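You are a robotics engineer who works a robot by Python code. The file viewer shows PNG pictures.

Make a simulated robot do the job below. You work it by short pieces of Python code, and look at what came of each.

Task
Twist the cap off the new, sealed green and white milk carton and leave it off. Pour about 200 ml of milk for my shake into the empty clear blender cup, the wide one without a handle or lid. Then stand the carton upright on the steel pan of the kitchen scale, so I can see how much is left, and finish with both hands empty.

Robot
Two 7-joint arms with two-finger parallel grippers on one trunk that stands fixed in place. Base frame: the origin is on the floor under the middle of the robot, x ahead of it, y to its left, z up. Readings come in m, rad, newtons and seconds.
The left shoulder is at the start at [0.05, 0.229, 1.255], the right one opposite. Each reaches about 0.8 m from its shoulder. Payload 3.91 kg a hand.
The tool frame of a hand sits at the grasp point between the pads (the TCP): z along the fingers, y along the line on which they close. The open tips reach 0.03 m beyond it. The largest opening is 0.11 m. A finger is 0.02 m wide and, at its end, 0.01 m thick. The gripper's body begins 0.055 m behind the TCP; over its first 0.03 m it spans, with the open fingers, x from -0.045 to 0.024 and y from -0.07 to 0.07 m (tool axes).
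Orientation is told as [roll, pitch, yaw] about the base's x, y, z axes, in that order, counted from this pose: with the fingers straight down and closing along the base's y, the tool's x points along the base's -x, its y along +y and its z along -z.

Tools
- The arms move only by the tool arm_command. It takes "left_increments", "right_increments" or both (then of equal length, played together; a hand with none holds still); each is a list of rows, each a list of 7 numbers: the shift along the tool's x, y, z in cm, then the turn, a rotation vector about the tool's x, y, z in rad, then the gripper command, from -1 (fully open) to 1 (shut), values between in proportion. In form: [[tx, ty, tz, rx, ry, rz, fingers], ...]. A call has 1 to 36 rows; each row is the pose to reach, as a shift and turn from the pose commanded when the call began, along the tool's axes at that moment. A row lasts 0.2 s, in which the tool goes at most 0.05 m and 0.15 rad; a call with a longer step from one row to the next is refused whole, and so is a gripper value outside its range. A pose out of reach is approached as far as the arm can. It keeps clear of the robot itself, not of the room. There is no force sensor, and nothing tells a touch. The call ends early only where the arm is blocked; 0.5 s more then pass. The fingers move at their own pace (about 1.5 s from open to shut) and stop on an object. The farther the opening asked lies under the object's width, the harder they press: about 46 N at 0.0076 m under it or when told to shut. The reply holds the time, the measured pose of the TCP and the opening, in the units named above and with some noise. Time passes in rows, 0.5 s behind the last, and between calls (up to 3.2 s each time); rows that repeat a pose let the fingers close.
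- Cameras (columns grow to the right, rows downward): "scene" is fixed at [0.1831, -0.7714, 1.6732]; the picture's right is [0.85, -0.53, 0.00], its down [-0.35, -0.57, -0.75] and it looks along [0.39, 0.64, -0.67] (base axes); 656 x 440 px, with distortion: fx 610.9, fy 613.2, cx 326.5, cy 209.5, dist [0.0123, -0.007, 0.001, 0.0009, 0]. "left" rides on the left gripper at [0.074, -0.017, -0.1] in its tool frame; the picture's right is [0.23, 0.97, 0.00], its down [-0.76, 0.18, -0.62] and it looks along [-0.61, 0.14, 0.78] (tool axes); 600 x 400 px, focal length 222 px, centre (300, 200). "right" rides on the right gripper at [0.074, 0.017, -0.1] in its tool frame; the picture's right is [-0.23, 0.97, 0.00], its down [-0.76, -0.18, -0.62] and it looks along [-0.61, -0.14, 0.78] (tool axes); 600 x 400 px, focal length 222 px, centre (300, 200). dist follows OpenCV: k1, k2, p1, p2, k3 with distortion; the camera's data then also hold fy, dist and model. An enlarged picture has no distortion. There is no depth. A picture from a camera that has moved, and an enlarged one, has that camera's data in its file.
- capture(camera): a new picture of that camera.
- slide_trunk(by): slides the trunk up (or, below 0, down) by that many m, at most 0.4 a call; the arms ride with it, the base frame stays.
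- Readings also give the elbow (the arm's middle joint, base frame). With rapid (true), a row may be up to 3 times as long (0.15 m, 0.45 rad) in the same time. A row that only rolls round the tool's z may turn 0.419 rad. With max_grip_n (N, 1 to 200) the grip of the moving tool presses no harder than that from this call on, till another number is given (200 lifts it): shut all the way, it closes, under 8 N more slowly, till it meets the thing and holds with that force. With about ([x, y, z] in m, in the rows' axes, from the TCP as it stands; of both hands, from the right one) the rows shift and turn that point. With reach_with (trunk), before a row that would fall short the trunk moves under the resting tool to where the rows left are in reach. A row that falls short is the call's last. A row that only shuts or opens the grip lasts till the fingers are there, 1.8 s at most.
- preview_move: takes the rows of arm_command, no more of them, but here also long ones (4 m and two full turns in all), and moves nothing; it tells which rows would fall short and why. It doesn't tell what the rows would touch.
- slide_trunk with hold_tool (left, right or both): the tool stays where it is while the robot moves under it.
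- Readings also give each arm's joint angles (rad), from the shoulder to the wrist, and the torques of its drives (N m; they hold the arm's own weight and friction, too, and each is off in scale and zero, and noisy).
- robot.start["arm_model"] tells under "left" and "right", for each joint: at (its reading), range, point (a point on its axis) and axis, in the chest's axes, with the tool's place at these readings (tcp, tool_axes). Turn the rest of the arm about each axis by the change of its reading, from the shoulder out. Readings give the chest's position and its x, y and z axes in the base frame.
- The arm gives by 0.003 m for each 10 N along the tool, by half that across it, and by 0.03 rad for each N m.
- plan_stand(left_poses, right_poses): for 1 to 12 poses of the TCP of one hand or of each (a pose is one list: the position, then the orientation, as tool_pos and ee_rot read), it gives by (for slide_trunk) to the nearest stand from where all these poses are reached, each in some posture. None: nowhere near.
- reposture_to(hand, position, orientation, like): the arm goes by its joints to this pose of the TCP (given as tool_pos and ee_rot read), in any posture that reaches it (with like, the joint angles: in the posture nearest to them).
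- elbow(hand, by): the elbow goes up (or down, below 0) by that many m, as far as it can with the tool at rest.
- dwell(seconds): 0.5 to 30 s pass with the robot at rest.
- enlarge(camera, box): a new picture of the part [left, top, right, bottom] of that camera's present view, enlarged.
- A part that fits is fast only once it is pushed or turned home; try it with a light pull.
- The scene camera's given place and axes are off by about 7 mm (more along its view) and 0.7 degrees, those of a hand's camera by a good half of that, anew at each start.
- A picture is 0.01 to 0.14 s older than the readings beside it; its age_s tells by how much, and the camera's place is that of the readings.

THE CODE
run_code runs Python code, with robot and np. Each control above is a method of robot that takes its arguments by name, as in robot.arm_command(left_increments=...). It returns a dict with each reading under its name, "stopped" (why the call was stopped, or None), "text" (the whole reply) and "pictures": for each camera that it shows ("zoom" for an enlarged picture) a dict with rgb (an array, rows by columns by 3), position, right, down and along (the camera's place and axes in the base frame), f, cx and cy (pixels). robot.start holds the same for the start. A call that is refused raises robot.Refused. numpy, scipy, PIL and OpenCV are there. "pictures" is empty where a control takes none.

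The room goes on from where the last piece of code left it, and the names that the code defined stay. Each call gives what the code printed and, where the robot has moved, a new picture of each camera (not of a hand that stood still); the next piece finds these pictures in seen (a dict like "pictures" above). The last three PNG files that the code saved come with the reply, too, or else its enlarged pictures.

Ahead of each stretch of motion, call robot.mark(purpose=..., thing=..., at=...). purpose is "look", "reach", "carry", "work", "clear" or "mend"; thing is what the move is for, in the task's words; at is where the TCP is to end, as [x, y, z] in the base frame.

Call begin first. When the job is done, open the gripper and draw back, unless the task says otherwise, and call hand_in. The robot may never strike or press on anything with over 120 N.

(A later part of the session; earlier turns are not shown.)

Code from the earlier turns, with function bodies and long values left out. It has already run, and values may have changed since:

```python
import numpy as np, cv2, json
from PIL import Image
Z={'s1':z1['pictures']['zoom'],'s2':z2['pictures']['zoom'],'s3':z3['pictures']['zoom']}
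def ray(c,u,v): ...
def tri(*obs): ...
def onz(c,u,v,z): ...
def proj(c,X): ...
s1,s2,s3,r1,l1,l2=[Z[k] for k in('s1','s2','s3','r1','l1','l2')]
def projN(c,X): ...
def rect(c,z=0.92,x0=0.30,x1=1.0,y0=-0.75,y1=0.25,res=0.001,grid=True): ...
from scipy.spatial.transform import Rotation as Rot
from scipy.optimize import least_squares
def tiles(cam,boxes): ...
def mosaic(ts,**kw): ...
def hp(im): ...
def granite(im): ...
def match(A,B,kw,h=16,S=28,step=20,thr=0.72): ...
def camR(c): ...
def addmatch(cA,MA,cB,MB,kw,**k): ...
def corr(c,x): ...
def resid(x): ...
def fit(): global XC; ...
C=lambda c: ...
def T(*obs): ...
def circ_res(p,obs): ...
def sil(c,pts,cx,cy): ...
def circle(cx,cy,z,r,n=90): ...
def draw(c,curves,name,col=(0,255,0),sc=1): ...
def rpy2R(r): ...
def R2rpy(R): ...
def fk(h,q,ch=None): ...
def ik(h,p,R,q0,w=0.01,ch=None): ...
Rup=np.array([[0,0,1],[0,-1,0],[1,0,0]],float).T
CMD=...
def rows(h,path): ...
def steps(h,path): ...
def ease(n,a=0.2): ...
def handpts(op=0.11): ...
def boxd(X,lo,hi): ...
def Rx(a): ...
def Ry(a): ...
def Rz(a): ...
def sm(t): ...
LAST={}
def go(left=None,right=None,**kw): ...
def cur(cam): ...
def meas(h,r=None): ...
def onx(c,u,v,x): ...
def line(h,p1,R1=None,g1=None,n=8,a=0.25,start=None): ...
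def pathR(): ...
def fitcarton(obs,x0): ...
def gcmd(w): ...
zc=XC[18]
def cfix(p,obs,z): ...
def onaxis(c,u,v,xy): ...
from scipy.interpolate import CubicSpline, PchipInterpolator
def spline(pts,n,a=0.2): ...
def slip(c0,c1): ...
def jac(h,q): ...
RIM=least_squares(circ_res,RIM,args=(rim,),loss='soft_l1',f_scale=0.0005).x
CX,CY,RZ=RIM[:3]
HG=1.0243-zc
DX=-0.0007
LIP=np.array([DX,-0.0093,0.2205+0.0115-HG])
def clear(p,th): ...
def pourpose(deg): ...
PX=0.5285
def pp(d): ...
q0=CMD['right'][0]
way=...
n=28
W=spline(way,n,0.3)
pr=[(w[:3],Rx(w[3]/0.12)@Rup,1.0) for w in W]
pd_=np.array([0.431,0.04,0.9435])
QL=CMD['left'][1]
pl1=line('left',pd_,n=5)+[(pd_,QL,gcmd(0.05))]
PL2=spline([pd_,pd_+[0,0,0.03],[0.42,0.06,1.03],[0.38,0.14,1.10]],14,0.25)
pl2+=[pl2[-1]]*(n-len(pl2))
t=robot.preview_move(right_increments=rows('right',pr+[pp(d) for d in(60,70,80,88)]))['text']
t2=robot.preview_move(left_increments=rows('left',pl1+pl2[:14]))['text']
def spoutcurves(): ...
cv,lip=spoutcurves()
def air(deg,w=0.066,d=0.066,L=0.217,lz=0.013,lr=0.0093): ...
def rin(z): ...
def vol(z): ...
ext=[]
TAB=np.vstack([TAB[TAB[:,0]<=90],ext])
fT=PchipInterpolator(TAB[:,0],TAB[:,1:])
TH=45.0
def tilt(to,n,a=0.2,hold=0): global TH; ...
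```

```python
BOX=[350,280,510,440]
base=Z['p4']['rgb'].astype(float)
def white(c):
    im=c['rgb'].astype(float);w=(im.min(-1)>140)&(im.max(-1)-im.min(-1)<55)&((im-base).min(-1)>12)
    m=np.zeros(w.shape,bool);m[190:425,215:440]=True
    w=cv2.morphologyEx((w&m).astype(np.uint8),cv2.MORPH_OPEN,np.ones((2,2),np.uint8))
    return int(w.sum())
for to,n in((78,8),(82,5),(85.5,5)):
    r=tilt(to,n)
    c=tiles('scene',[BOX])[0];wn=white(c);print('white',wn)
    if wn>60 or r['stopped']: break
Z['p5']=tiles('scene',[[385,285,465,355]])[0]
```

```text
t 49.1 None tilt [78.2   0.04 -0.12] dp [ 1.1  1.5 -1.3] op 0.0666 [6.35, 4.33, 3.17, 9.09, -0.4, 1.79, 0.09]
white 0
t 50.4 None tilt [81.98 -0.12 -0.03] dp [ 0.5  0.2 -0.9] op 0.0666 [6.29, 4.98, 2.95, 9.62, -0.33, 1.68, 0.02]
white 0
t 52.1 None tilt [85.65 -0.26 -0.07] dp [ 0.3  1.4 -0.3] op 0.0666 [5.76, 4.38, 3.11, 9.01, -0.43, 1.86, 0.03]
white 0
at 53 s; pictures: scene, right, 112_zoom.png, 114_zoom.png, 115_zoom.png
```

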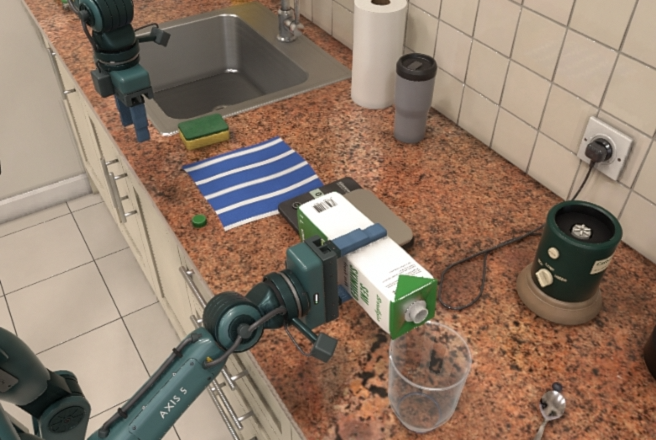

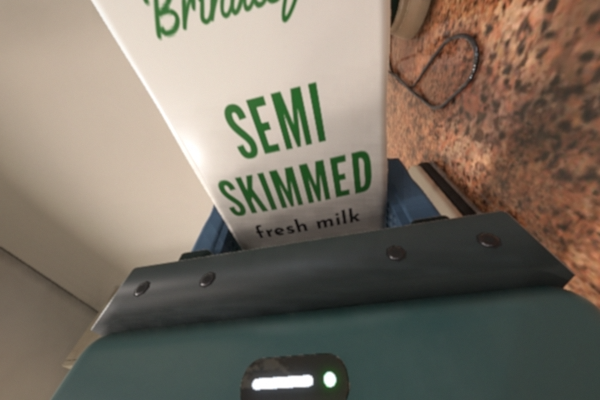

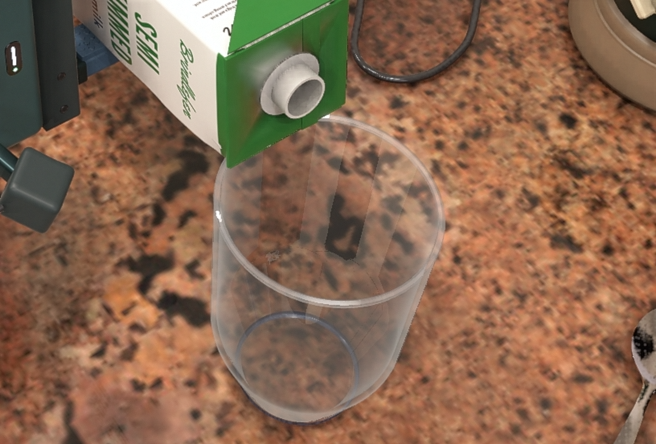

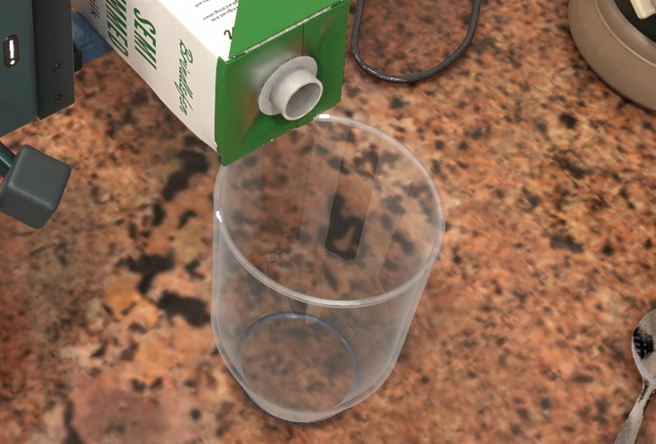

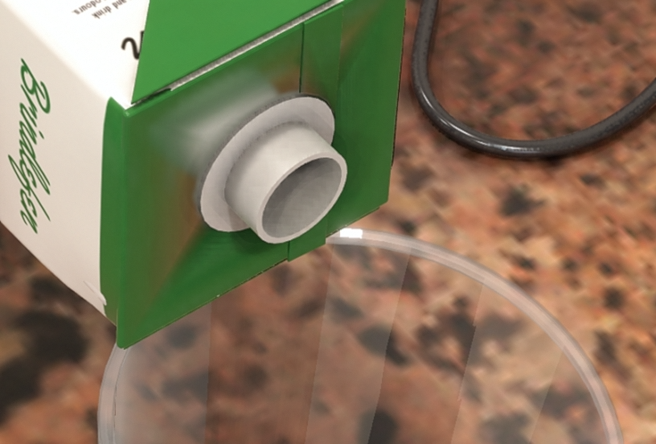

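```python
for to,n in((88.5,4),(91.5,4),(94.5,4)):
    r=tilt(to,n)
    c=tiles('scene',[BOX])[0];wn=white(c);print('white',wn)
    if wn>60 or r['stopped']: break
Z['p5']=tiles('scene',[[385,285,465,355]])[0]
```

```text
t 53.7 None tilt [88.68 -0.13 -0.03] dp [ 1.  -0.1 -0. ] op 0.0666 [6.29, 4.95, 2.83, 9.48, -0.28, 1.72, 0.01]
white 0
t 55.3 None tilt [91.78  0.14 -0.12] dp [ 0.8 -0.8  0.2] op 0.0666 [6.02, 5.04, 2.87, 9.4, -0.38, 1.82, -0.06]
white 7530
at 56 s; pictures: scene, right, 118_zoom.png, 120_zoom.png, 121_zoom.png
```

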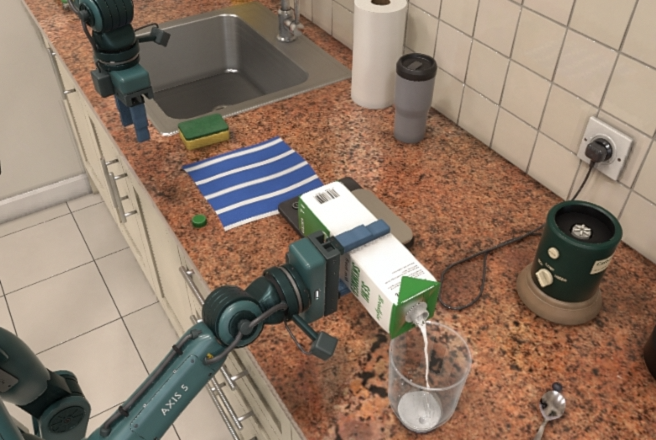

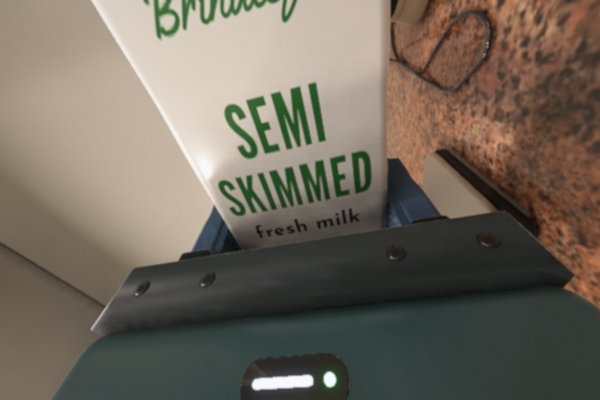

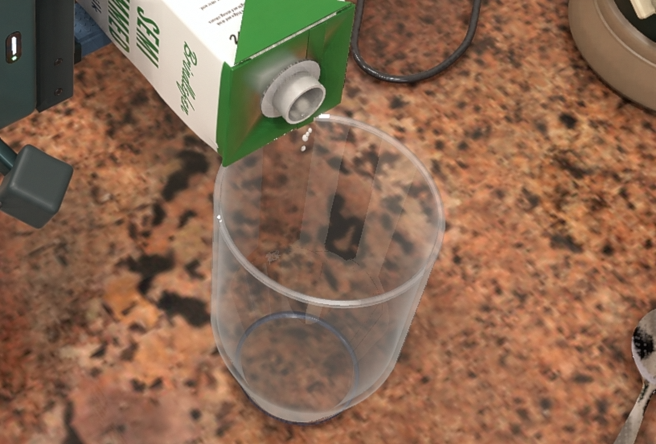

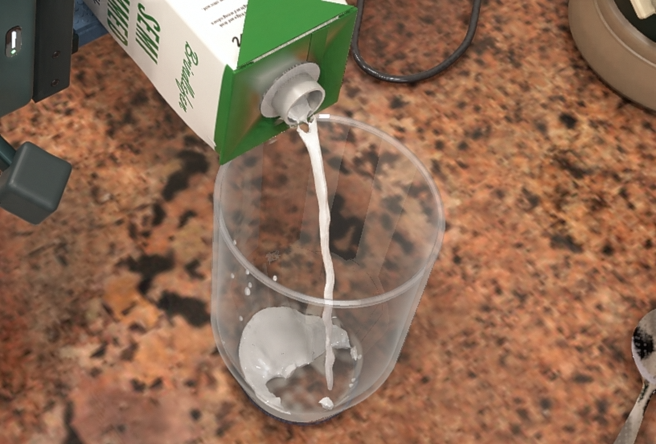

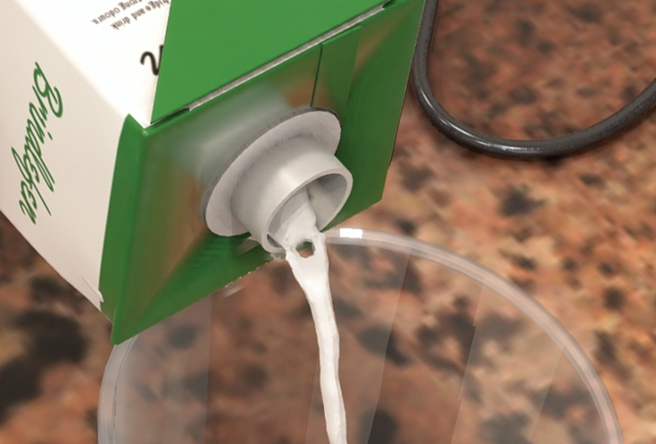

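```python
from scipy.ndimage import map_coordinates
def level(c,show=None):
    im=cv2.GaussianBlur(c['rgb'].astype(np.float32),(0,0),0.8)
    w=np.clip((im[...,2]/np.maximum(im[...,0],1)-0.55)/0.35,0,1)*np.clip((im[...,2]-70)/70,0,1)
    cc=C(c);az=np.arctan2(CY-cc['position'][1],CX-cc['position'][0])
    a=az+np.radians(np.linspace(-85,85,70));zs=np.arange(zc+0.005,0.99,0.0004);sc=[]
    for z in zs:
        v=[]
        for dr in(-0.0015,0.0015):
            r_=rin(z)+dr;uv=projN(cc,np.stack([CX+r_*np.cos(a),CY+r_*np.sin(a),np.full_like(a,z)],-1))
            v.append(map_coordinates(w,[uv[:,1],uv[:,0]],order=1))
        sc.append(np.mean(v[0]-v[1]))
    sc=np.array(sc);i=sc.argmax();z=zs[i]
    if show: draw(c,[circle(CX,CY,z,rin(z))],show,col=(255,0,0),sc=1.5)
    return round(float(z),4),round(float(vol(z))),round(float(sc[i]),2)
BOX2=[370,330,500,440]
c=tiles('scene',[BOX2])[0];print(level(c,'a.png'))
```

```text
(0.93, 36, 0.63)
at 59 s; pictures: a.png
```

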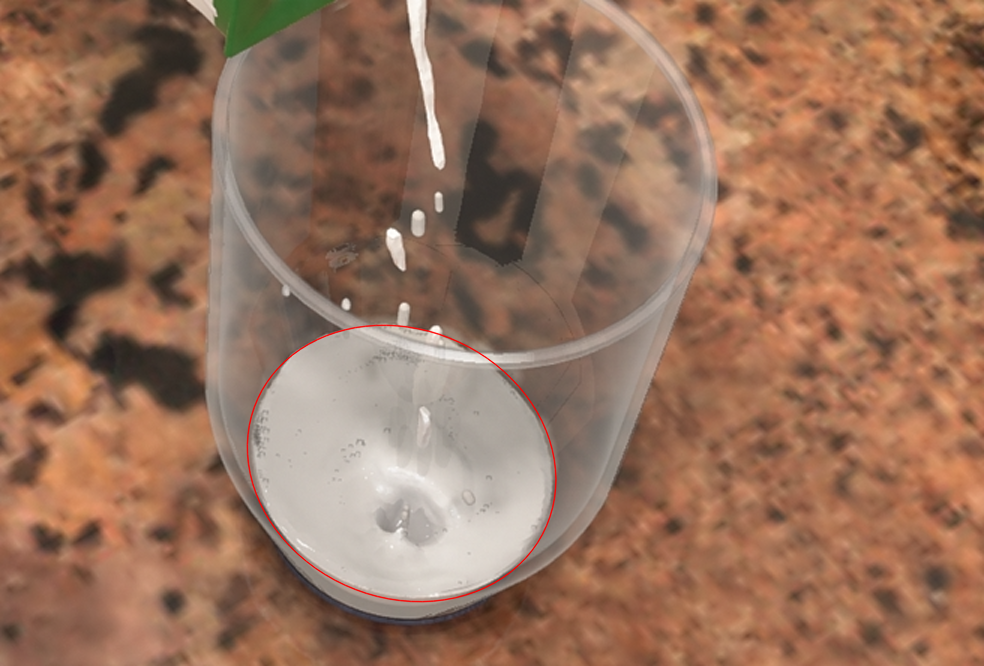

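```python
LOG=[];PICS=[]
def look():
    rr=robot.enlarge(camera='scene',box=BOX2);c=dict(rr['pictures']['zoom'],cam='scene');z,v,s=level(c)
    PICS.append(c);LOG.append((rr.get('clock'),TH,z,v,s));print(LOG[-1]);return v
done=False
r=tilt(94.5,5);v=look()
for k in range(22):
    if v>=189: done=True;break
    if v<150 and TH<96.4 and k%2==1: r=tilt(TH+1.0,3)
    elif v<172: r=robot.dwell(seconds=0.8);print('t',r['clock'])
    else: r=robot.dwell(seconds=0.5);print('t',r['clock'])
    v=look()
    if k>=5 and v-LOG[-3][3]<5 and v<189 and TH<100: r=tilt(TH+0.8,3);v=look()
if v>=189:
    r=tilt(76,5,a=0.1,hold=2);v=look()
level(PICS[len(PICS)//2],'a.png');level(PICS[-2],'b.png');level(PICS[-1],'c.png')
```

```text
t 63.8 None tilt [94.3  -0.14 -0.11] dp [ 0.3 -0.4 -1.2] op 0.0666 [6.2, 4.18, 2.88, 8.98, -0.29, 1.6, -0.03]
(None, 94.5, 0.9356, 58, 0.61)
t 65.0
(None, 94.5, 0.9392, 74, 0.59)
t 66.0 None tilt [95.67 -0.14 -0.11] dp [ 1.2  0.  -0.9] op 0.0666 [6.13, 4.11, 2.76, 8.57, -0.31, 1.74, -0.05]
(None, 95.5, 0.9424, 90, 0.7)
t 67.1
(None, 95.5, 0.948, 120, 0.67)
t 68.2 None tilt [96.82  0.1  -0.15] dp [ 0.7 -0.2 -1.8] op 0.0666 [6.06, 4.85, 2.64, 8.82, -0.27, 1.52, -0.04]
(None, 96.5, 0.9504, 133, 0.63)
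t 69.3
(None, 96.5, 0.9556, 161, 0.62)
t 70.5
(None, 96.5, 0.9584, 177, 0.7)
t 71.3
(None, 96.5, 0.9596, 183, 0.7)
t 72.1
(None, 96.5, 0.9608, 190, 0.7)
t 73.9 None tilt [75.79 -0.38  0.02] dp [ 0.8 -0.4 -1. ] op 0.0666 [5.18, 4.91, 2.82, 8.73, -0.17, 1.2, 0.1]
(None, 76, 0.964, 208, 0.58)
at 74 s; pictures: scene, right, a.png, b.png, c.png
```

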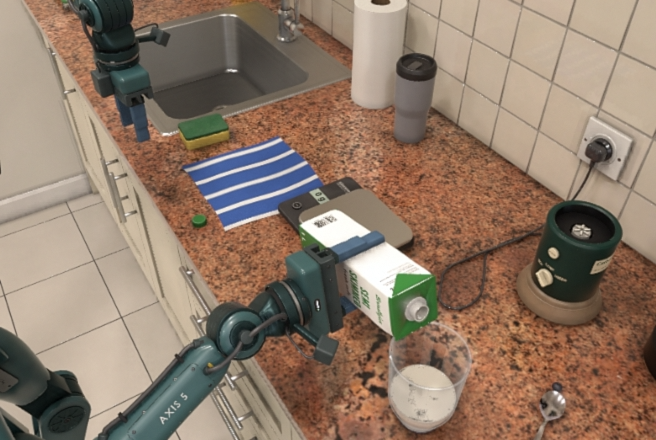

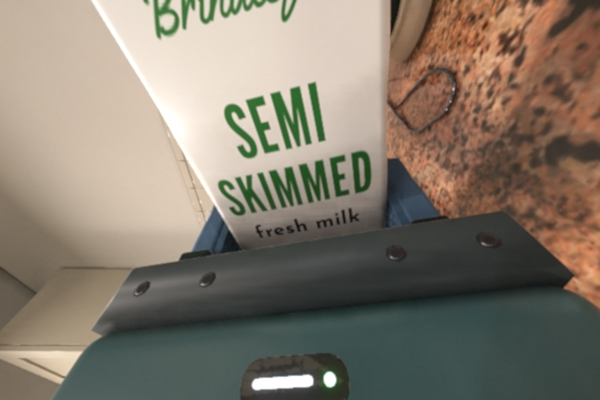

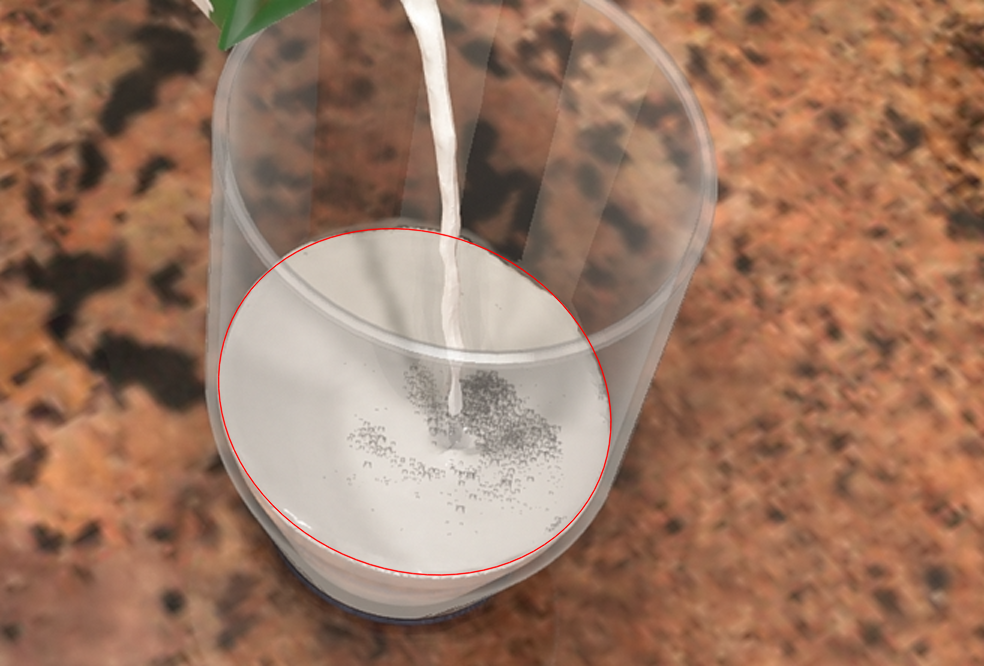

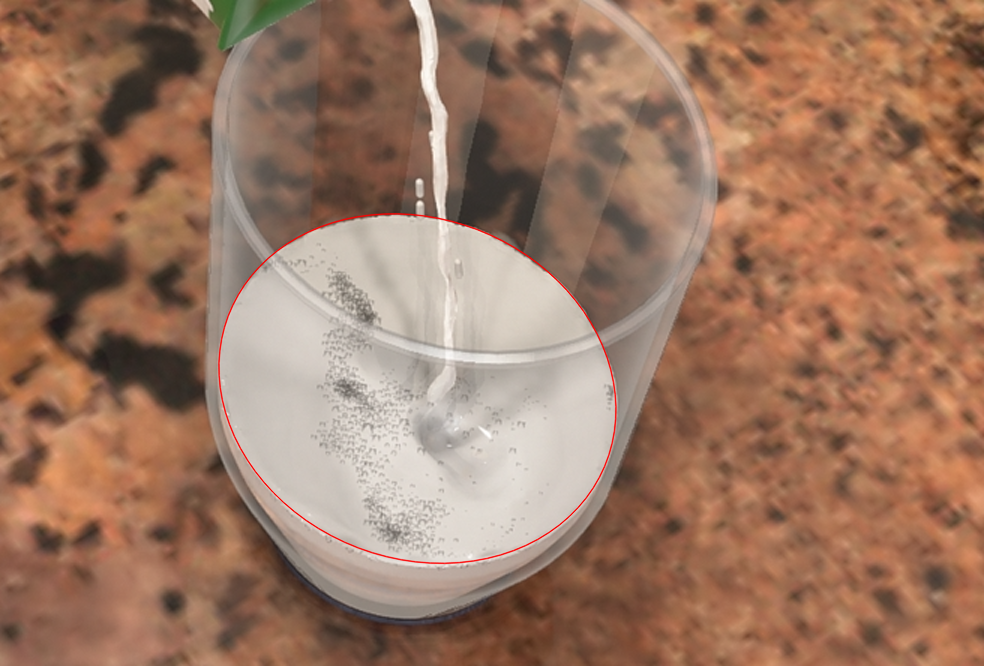

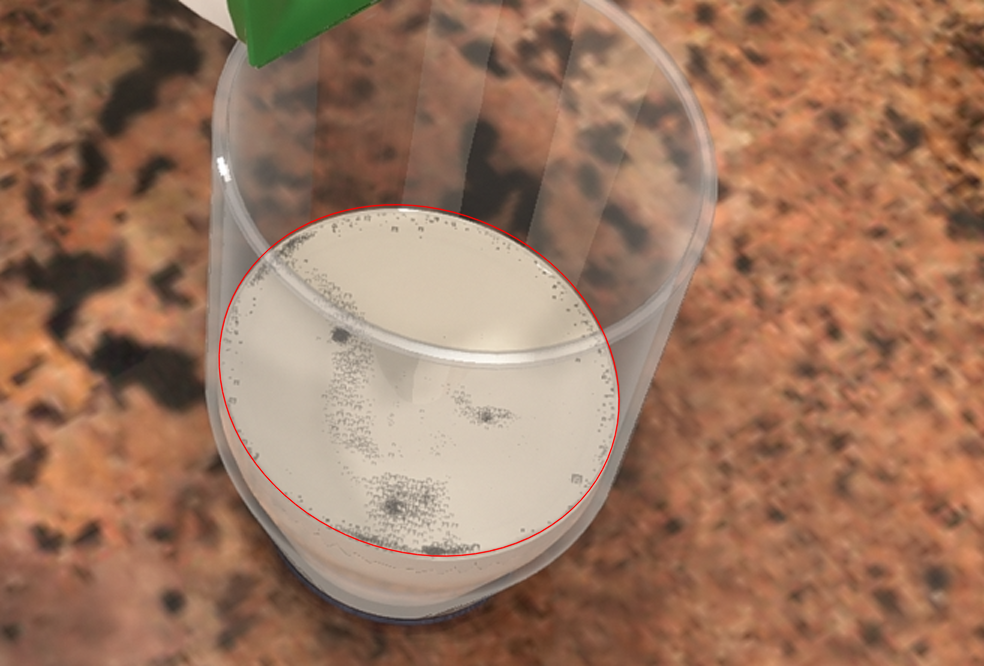

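```python
c=tiles('scene',[BOX2])[0];print(level(c),slip(Z['gr0'],cur('right')))
def rsq(p,X):
    d=Rz(-p[5])[:2,:2]@(X[:2]-p[:2]);q=np.abs(d)-(p[3]-p[4]);return np.linalg.norm(np.maximum(q,0))+min(q.max(),0)-p[4]
obs=[(l2,[(118,200),(118,260),(160,313),(250,327),(320,339),(379,200),(365,280),(127,298),(347,333)]),
     (s3,[(220,169),(300,137),(350,116),(440,128),(500,184),(560,240),(398,107)]),
     (Z['u1'],[(520,190),(600,162),(480,204)]),(Z['u2'],[(500,230),(545,305),(520,375)])]
def f(p): return [rsq(p,onz(C(c),u,v,p[2])) for c,pts_ in obs for u,v in pts_]
s=least_squares(f,[0.653,-0.139,0.936,0.079,0.02,0.0],loss='soft_l1',f_scale=0.0005);PAN=s.x;print(PAN,(s.fun*1000).round(1))
def rsqc(p):
    o=[]
    for k,(sx,sy) in enumerate(((1,1),(-1,1),(-1,-1),(1,-1))):
        for a in np.linspace(k*np.pi/2,(k+1)*np.pi/2,10): o.append([sx*(p[3]-p[4])+p[4]*np.cos(a),sy*(p[3]-p[4])+p[4]*np.sin(a),0])
    o=np.array(o+o[:1])@Rz(p[5]).T+p[:3];return o
draw(l2,[rsqc(PAN)],'a.png',sc=1.5);draw(Z['u1'],[rsqc(PAN)],'b.png',sc=1.5);draw(Z['r2'],[rsqc(PAN)],'c.png',sc=2)
```

```text
(0.964, 208, 0.58) [(-0.34, 0.16, 0.99), (-0.26, 0.15, 0.96), (-0.6, -0.1, 0.98)]
[ 0.6481 -0.1401  0.94    0.0794  0.0253 -0.0036] [-0.5  0.   0.9 -0.6 -0.5 -2.3 -0.2  1.  -0.2  0.1 -0.2  0.2 -0.1 -0.1
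 -0.1 -0.2 -0.1 -4.2  2.   3.3  0.8 15.1]
at 75 s; pictures: a.png, b.png, c.png
```

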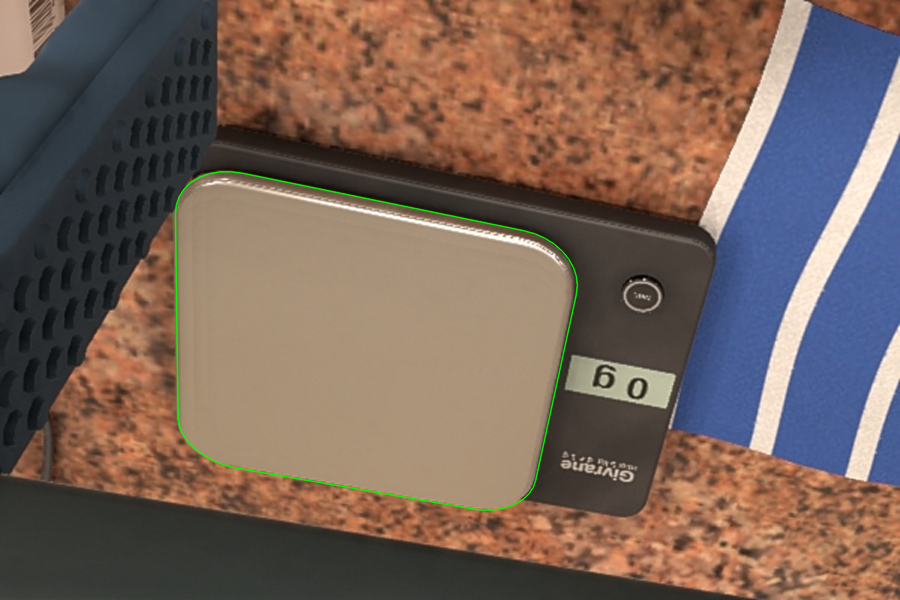

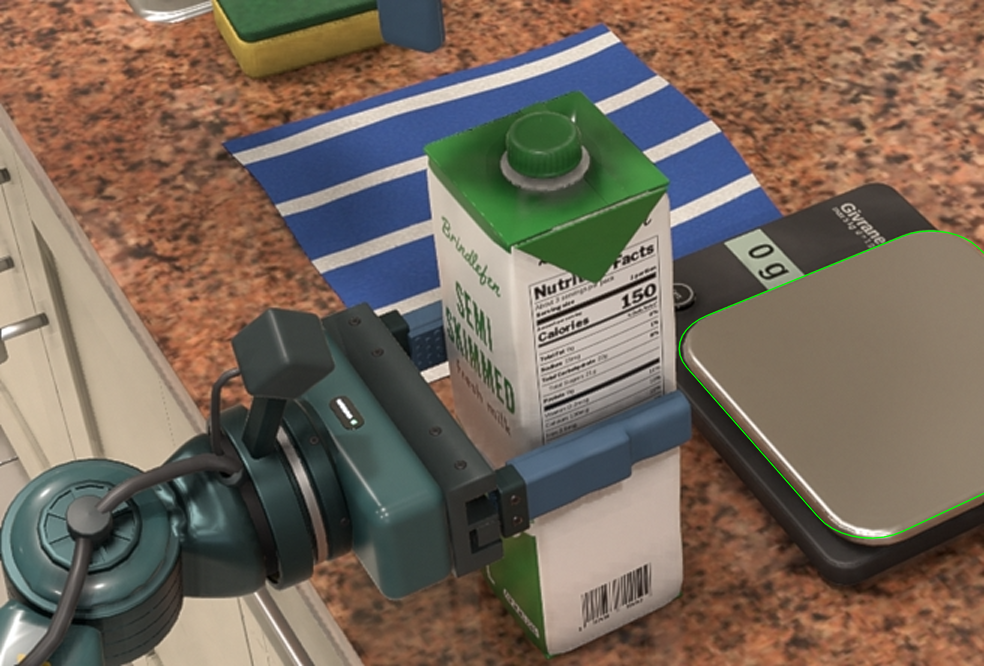

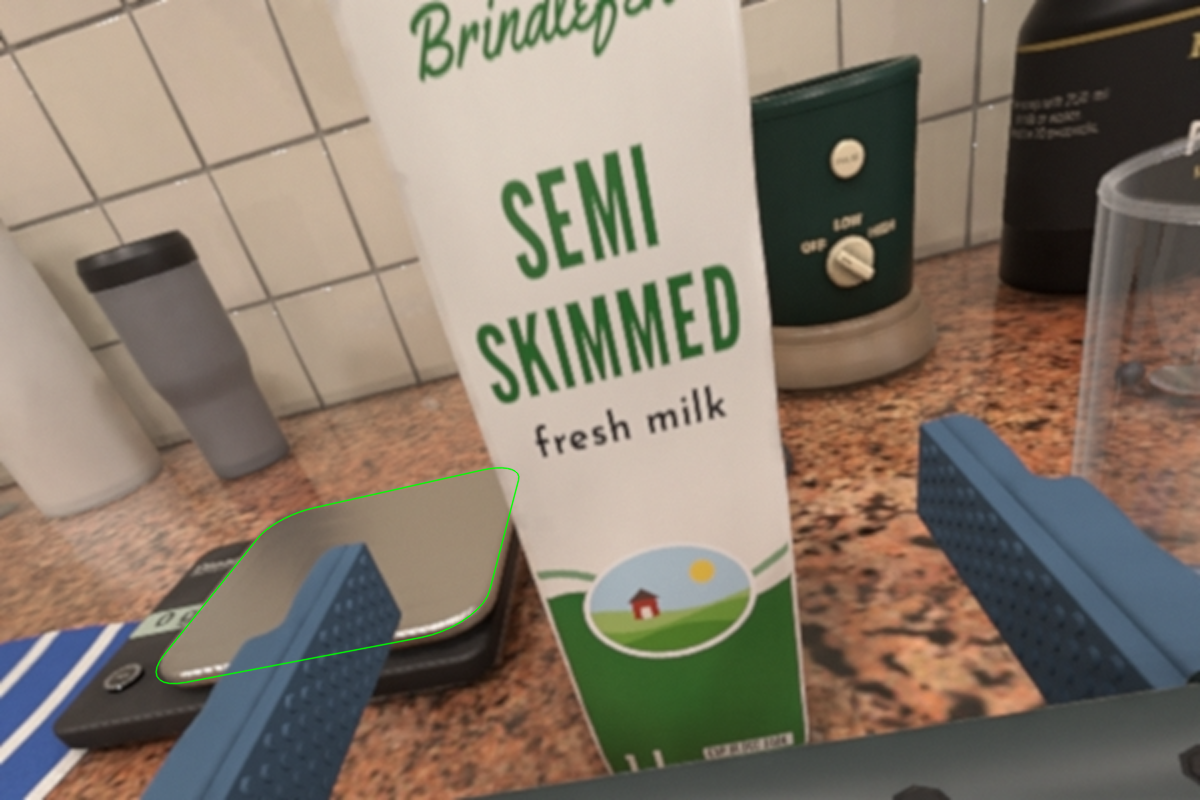

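```python
PLACE=np.array([0.6475,-0.1405,0.9405+HG])
q0=CMD['right'][0];k=0.12
way=[np.r_[q0,np.radians(TH)*k],[PX,-0.335,1.068,np.radians(58)*k],[PX,-0.335,1.072,np.radians(38)*k],[0.535,-0.315,1.079,np.radians(16)*k],[0.565,-0.26,1.082,np.radians(2)*k],[0.61,-0.19,1.081,0],[0.642,-0.147,1.074,0],np.r_[PLACE+[0,0,0.009],0]]
W=spline(way,30,0.2)
pr=[(w[:3],Rx(w[3]/k)@Rup,1.0) for w in W]
def lowest(p,R):
    X=np.array([[a_,b_,-HG] for a_ in(-.034,.034) for b_ in(-.034,.034)])@(R@Rup.T).T+p;return X[:,2].min()
print([(round(np.degrees(w[3]/k)),round(float(clear(w[:3],w[3]/k)[0]),3),round(float(lowest(*p_[:2])),3)) for w,p_ in zip(W,pr)]);print(steps('right',pr))
t=robot.preview_move(right_increments=rows('right',pr+[(PLACE,Rup,1),(PLACE+[-0.13,0,0.01],Rup,-1)]))['text'];print(t)
if 'every row' in t:
    robot.mark(purpose='carry',thing='milk carton to the kitchen scale',at=PLACE.tolist())
    r=go(right=pr);print(slip(Z['gr0'],cur('right')))
    Z['q1']=tiles('scene',[[270,165,430,285]])[0]
    Z['q2']=tiles('scene',[[300,80,420,180]])[0]
```

```text
[(75, 0.011, 1.008), (72, 0.014, 1.003), (69, 0.017, 0.997), (64, 0.022, 0.989), (59, 0.027, 0.981), (52, 0.034, 0.973), (45, 0.032, 0.967), (39, 0.029, 0.963), (32, 0.03, 0.961), (26, 0.036, 0.96), (20, 0.042, 0.961), (15, 0.047, 0.963), (11, 0.053, 0.964), (8, 0.06, 0.966), (5, 0.069, 0.967), (3, 0.079, 0.969), (2, 0.089, 0.969), (1, 0.1, 0.97), (1, 0.111, 0.97), (0, 0.123, 0.97), (0, 0.135, 0.97), (0, 0.147, 0.969), (0, 0.158, 0.969), (0, 0.17, 0.968), (0, 0.183, 0.967), (0, 0.192, 0.964), (0, 0.197, 0.962), (0, 0.2, 0.957), (0, 0.202, 0.952), (0, 0.203, 0.949)]
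(np.float64(0.015198381112146256), 0.11789798193298515)
every row is in reach
t 81.3 stopped None
left [0.3799 0.1402 1.0988] dp mm [-0.1  0.2 -1.2] dR [-0.     0.002  0.006] op 0.0502
   q [1.946, 0.721, -1.88, 2.08, -1.349, 1.393, 1.4] tau [10.9, -1.03, 5.15, -1.62, 0.04, -0.02, 0.02] el [0.2813, 0.4177, 1.3427]
right [ 0.6498 -0.1401  1.0612] dp mm [ 2.3  0.4 -0. ] dR [ 0.002  0.002 -0.002] op 0.0669
   q [0.543, 0.311, -0.674, 1.569, -0.696, -0.695, -1.951] tau [9.38, -0.03, 2.84, 8.34, -0.74, 0.65, -0.03] el [0.2182, -0.3126, 1.0104]
[(-0.33, 0.14, 0.99), (-0.23, 0.01, 0.99), (-0.5, -0.1, 0.98)]
at 81 s; pictures: scene, right, 150_zoom.png, 151_zoom.png
```

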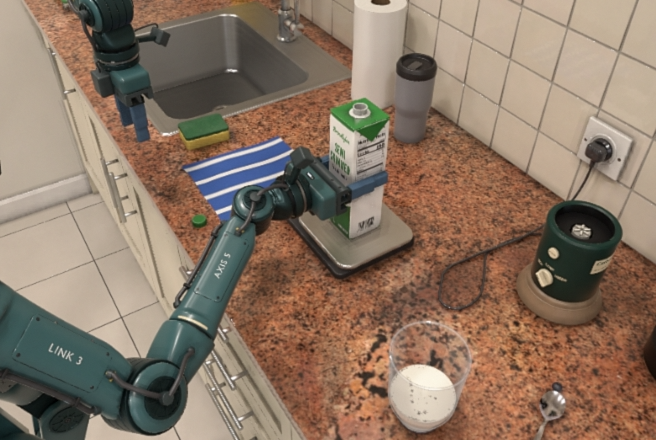

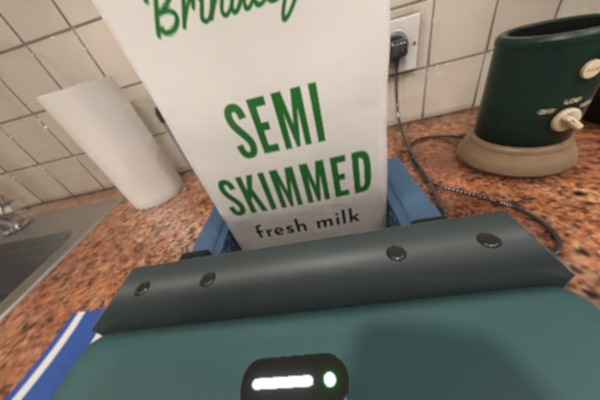

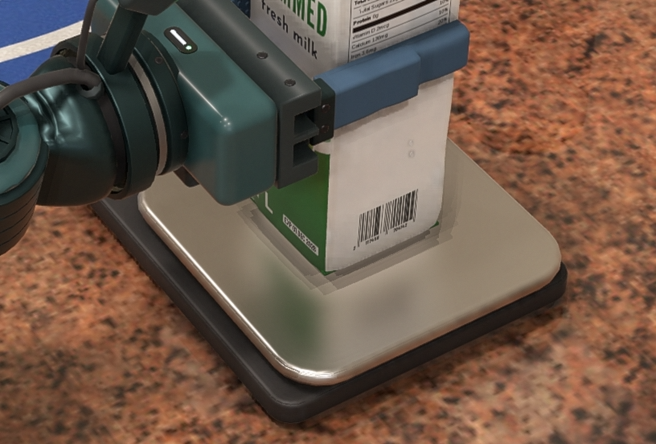

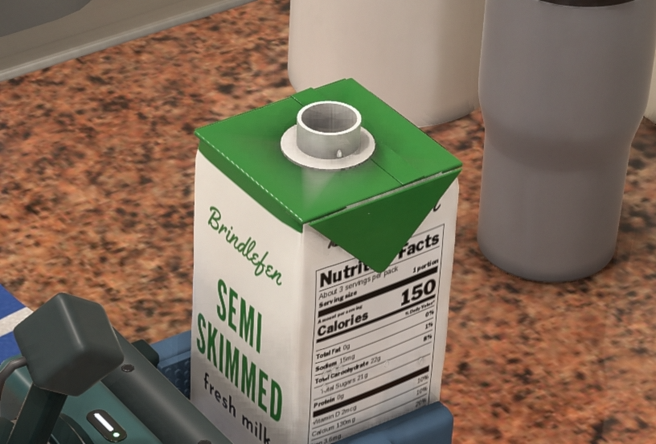

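```python
tg=PLACE+[0,0,-0.001]
r=go(right=line('right',tg,Rup,n=6,a=0.3));print(slip(Z['gr0'],cur('right')))
Z['q3']=tiles('scene',[[310,195,410,265]])[0]
```

```text
t 82.7 stopped None
left [0.3793 0.1399 1.1   ] dp mm [-0.7 -0.1  0. ] dR [-0.     0.001  0.006] op 0.0502
   q [1.946, 0.721, -1.88, 2.08, -1.351, 1.393, 1.4] tau [10.3, -1.2, 5.11, -1.74, 0.02, -0.06, 0.03] el [0.2813, 0.4177, 1.3427]
right [ 0.6492 -0.1403  1.055 ] dp mm [1.7 0.2 3.8] dR [ 0.003 -0.001  0.002] op 0.0669
   q [0.531, 0.302, -0.67, 1.553, -0.73, -0.681, -1.927] tau [6.89, -0.18, 1.37, 4.83, -0.24, 0.32, 0.02] el [0.2136, -0.3088, 1.0042]
[(-0.34, 0.15, 0.99), (-0.24, 0.02, 0.99), (-0.53, -0.1, 0.98)]
at 83 s; pictures: scene, right, 155_zoom.png
```

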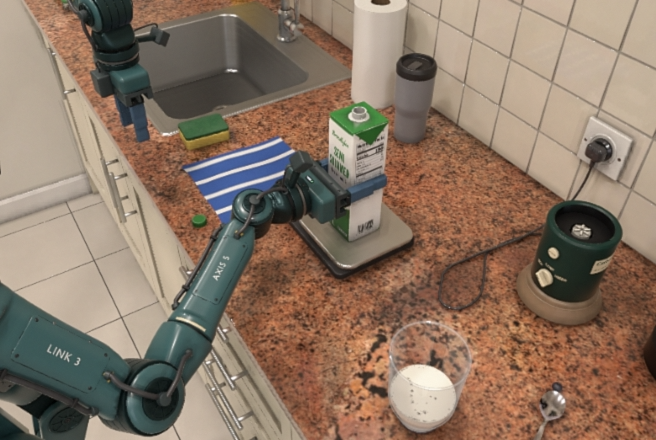

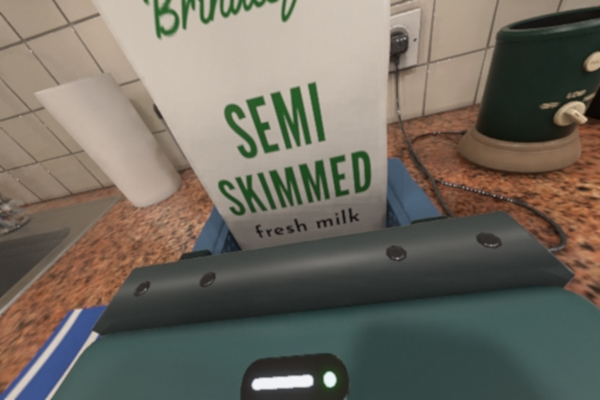

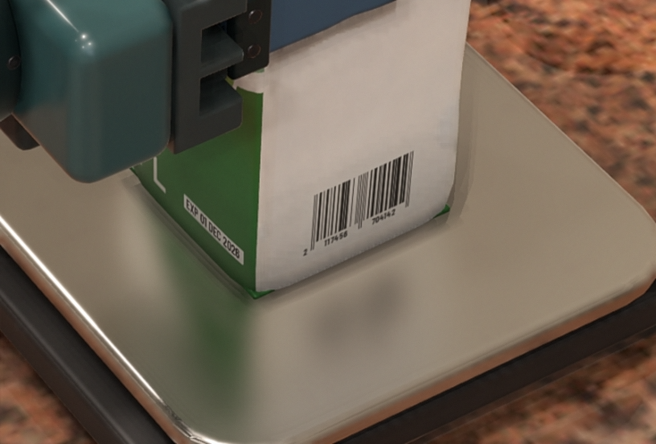

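```python
q0=CMD['right'][0];q1=q0+[0,0,0.002];END=np.array([0.45,-0.235,1.085])
pa=[(q1,Rup,gcmd(0.1)),(q1,Rup,-1.0)]
pa+=[(p,Rup,-1.0) for p in spline([q1,q1+[-0.04,0,0.001],q1+[-0.085,0,0.004],[0.51,-0.175,1.07],END],14,0.25)]
t=robot.preview_move(right_increments=rows('right',pa))['text'];print(t,steps('right',pa))
if 'every row' in t:
    robot.mark(purpose='clear',thing='milk carton',at=END.tolist())
    r=go(right=pa)
    Z['e1']=tiles('scene',[[265,90,435,290]])[0]
    Z['e2']=tiles('scene',[[290,170,360,220]])[0]
    Z['e3']=tiles('scene',[[320,280,540,440]])[0];print(level(tiles('scene',[BOX2])[0]))
    Image.fromarray(Z['e1']['rgb']).save('a.png');Image.fromarray(Z['e2']['rgb']).save('b.png');Image.fromarray(Z['e3']['rgb']).save('c.png')
```

```text
every row is in reach (np.float64(0.022841294078682683), 0.0)
t 86.6 stopped None
left [0.3796 0.1399 1.0999] dp mm [-0.4 -0.1 -0.1] dR [-0.     0.002  0.006] op 0.0502
   q [1.946, 0.721, -1.88, 2.08, -1.351, 1.393, 1.4] tau [11.15, -1.59, 5.13, -1.79, 0.02, 0.01, 0.01] el [0.2813, 0.4177, 1.3427]
right [ 0.4481 -0.2343  1.0842] dp mm [-1.9  0.7 -0.8] dR [ 0.004 -0.001  0.   ] op 0.1098
   q [-0.082, 0.794, -0.44, 2.363, -0.686, -0.853, -1.88] tau [3.56, 3.53, 2.26, 6.52, -0.7, 0.27, -0.03] el [0.0464, -0.4452, 1.0291]
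(0.9636, 206, 0.65)
at 87 s; pictures: scene, right, a.png, b.png, c.png
```

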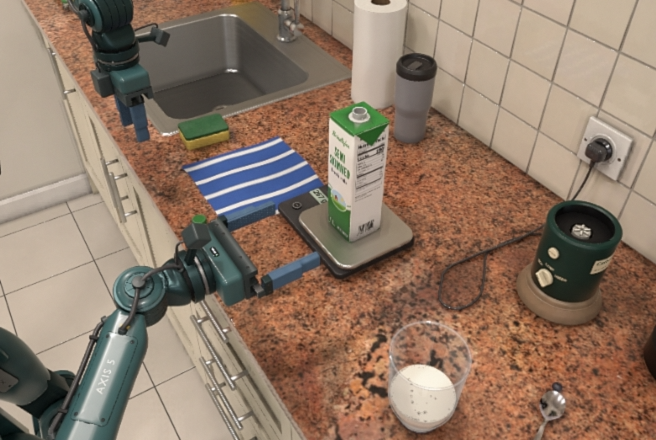

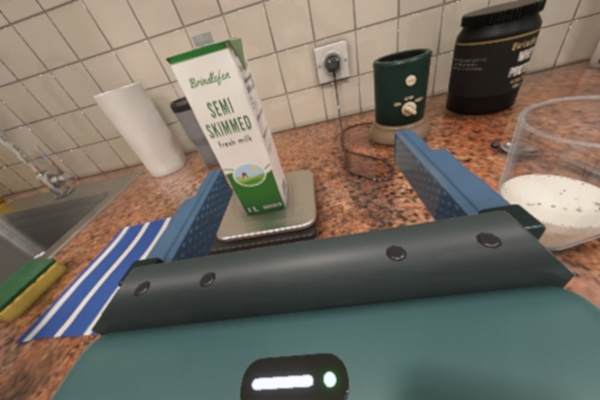

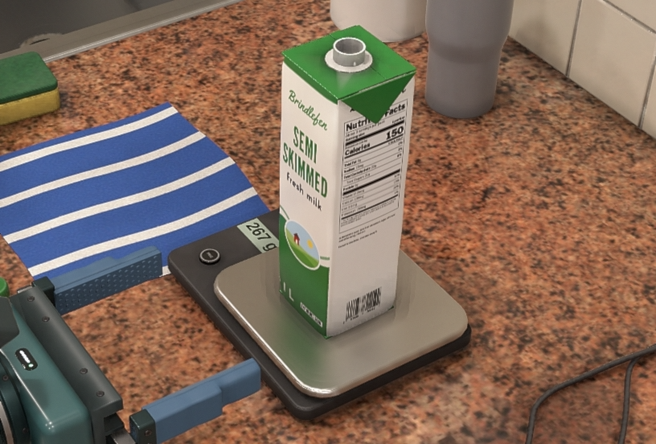

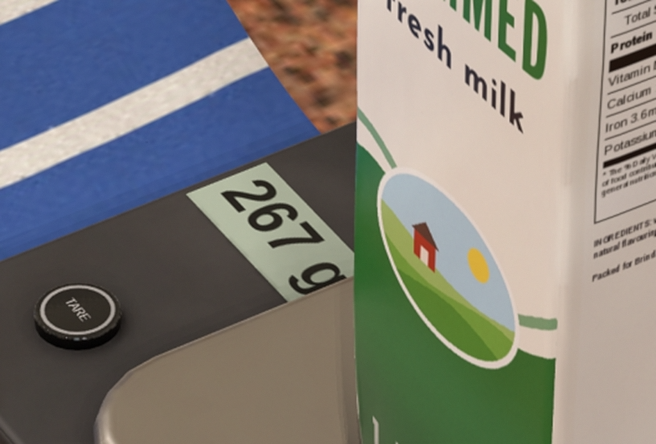

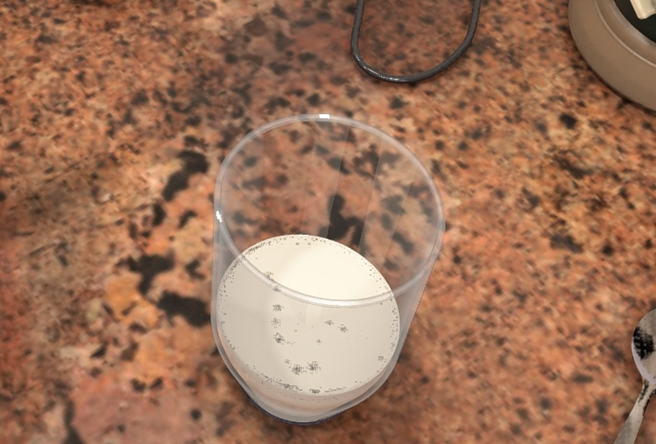

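```python
c=tiles('right',[[470,90,600,260]])[0]
draw(c,[circle(CX,CY,0.9636,rin(0.9636)),circle(*RIM)],'a.png',col=(255,0,0),sc=2)
c2=tiles('left',[[340,50,460,130]])[0];Image.fromarray(c2['rgb']).save('b.png')
```

```text
at 87 s; pictures: a.png, b.png
```

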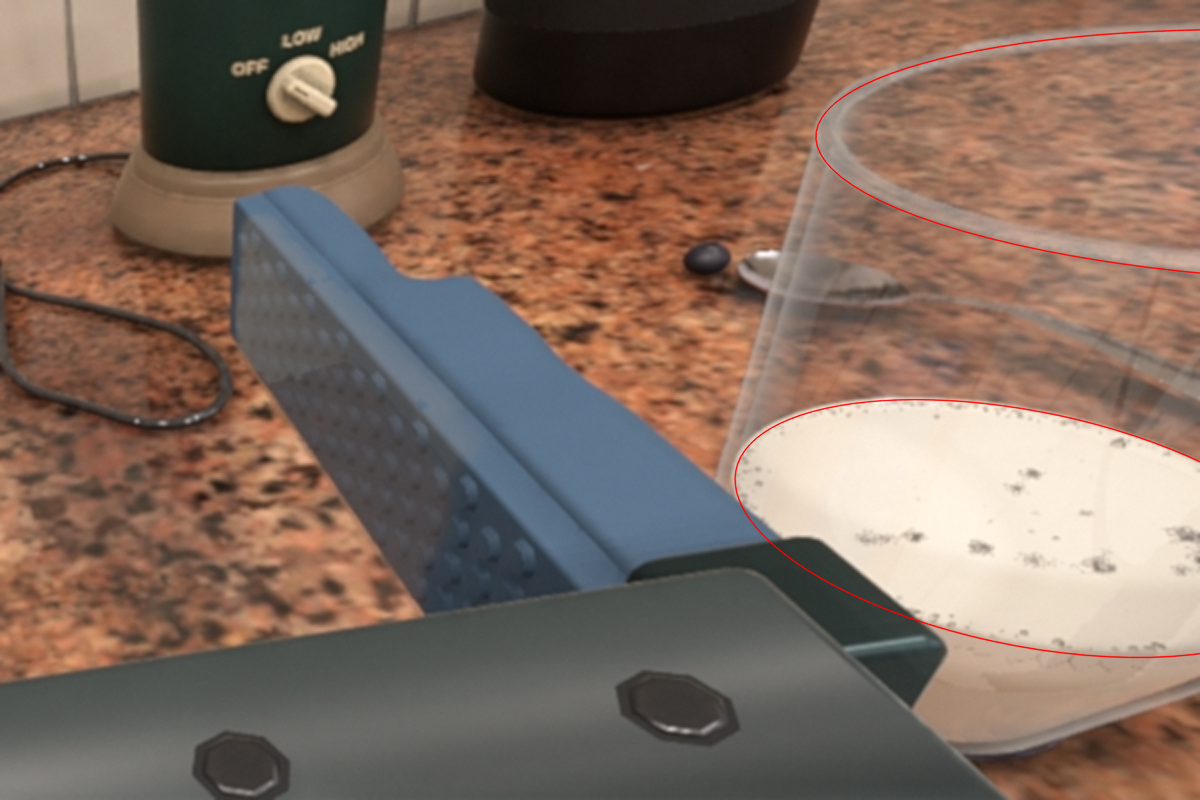

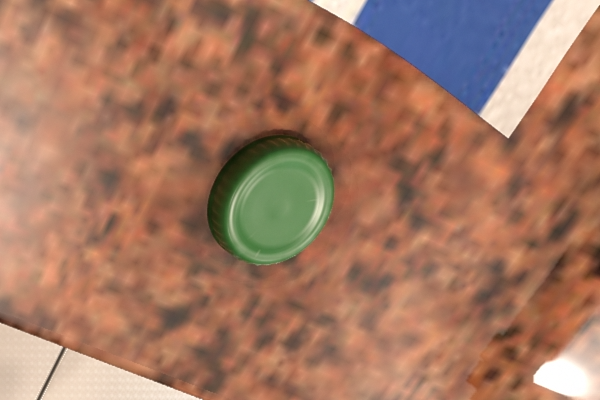

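Request:
hand_in()

```text
Handed in.
```

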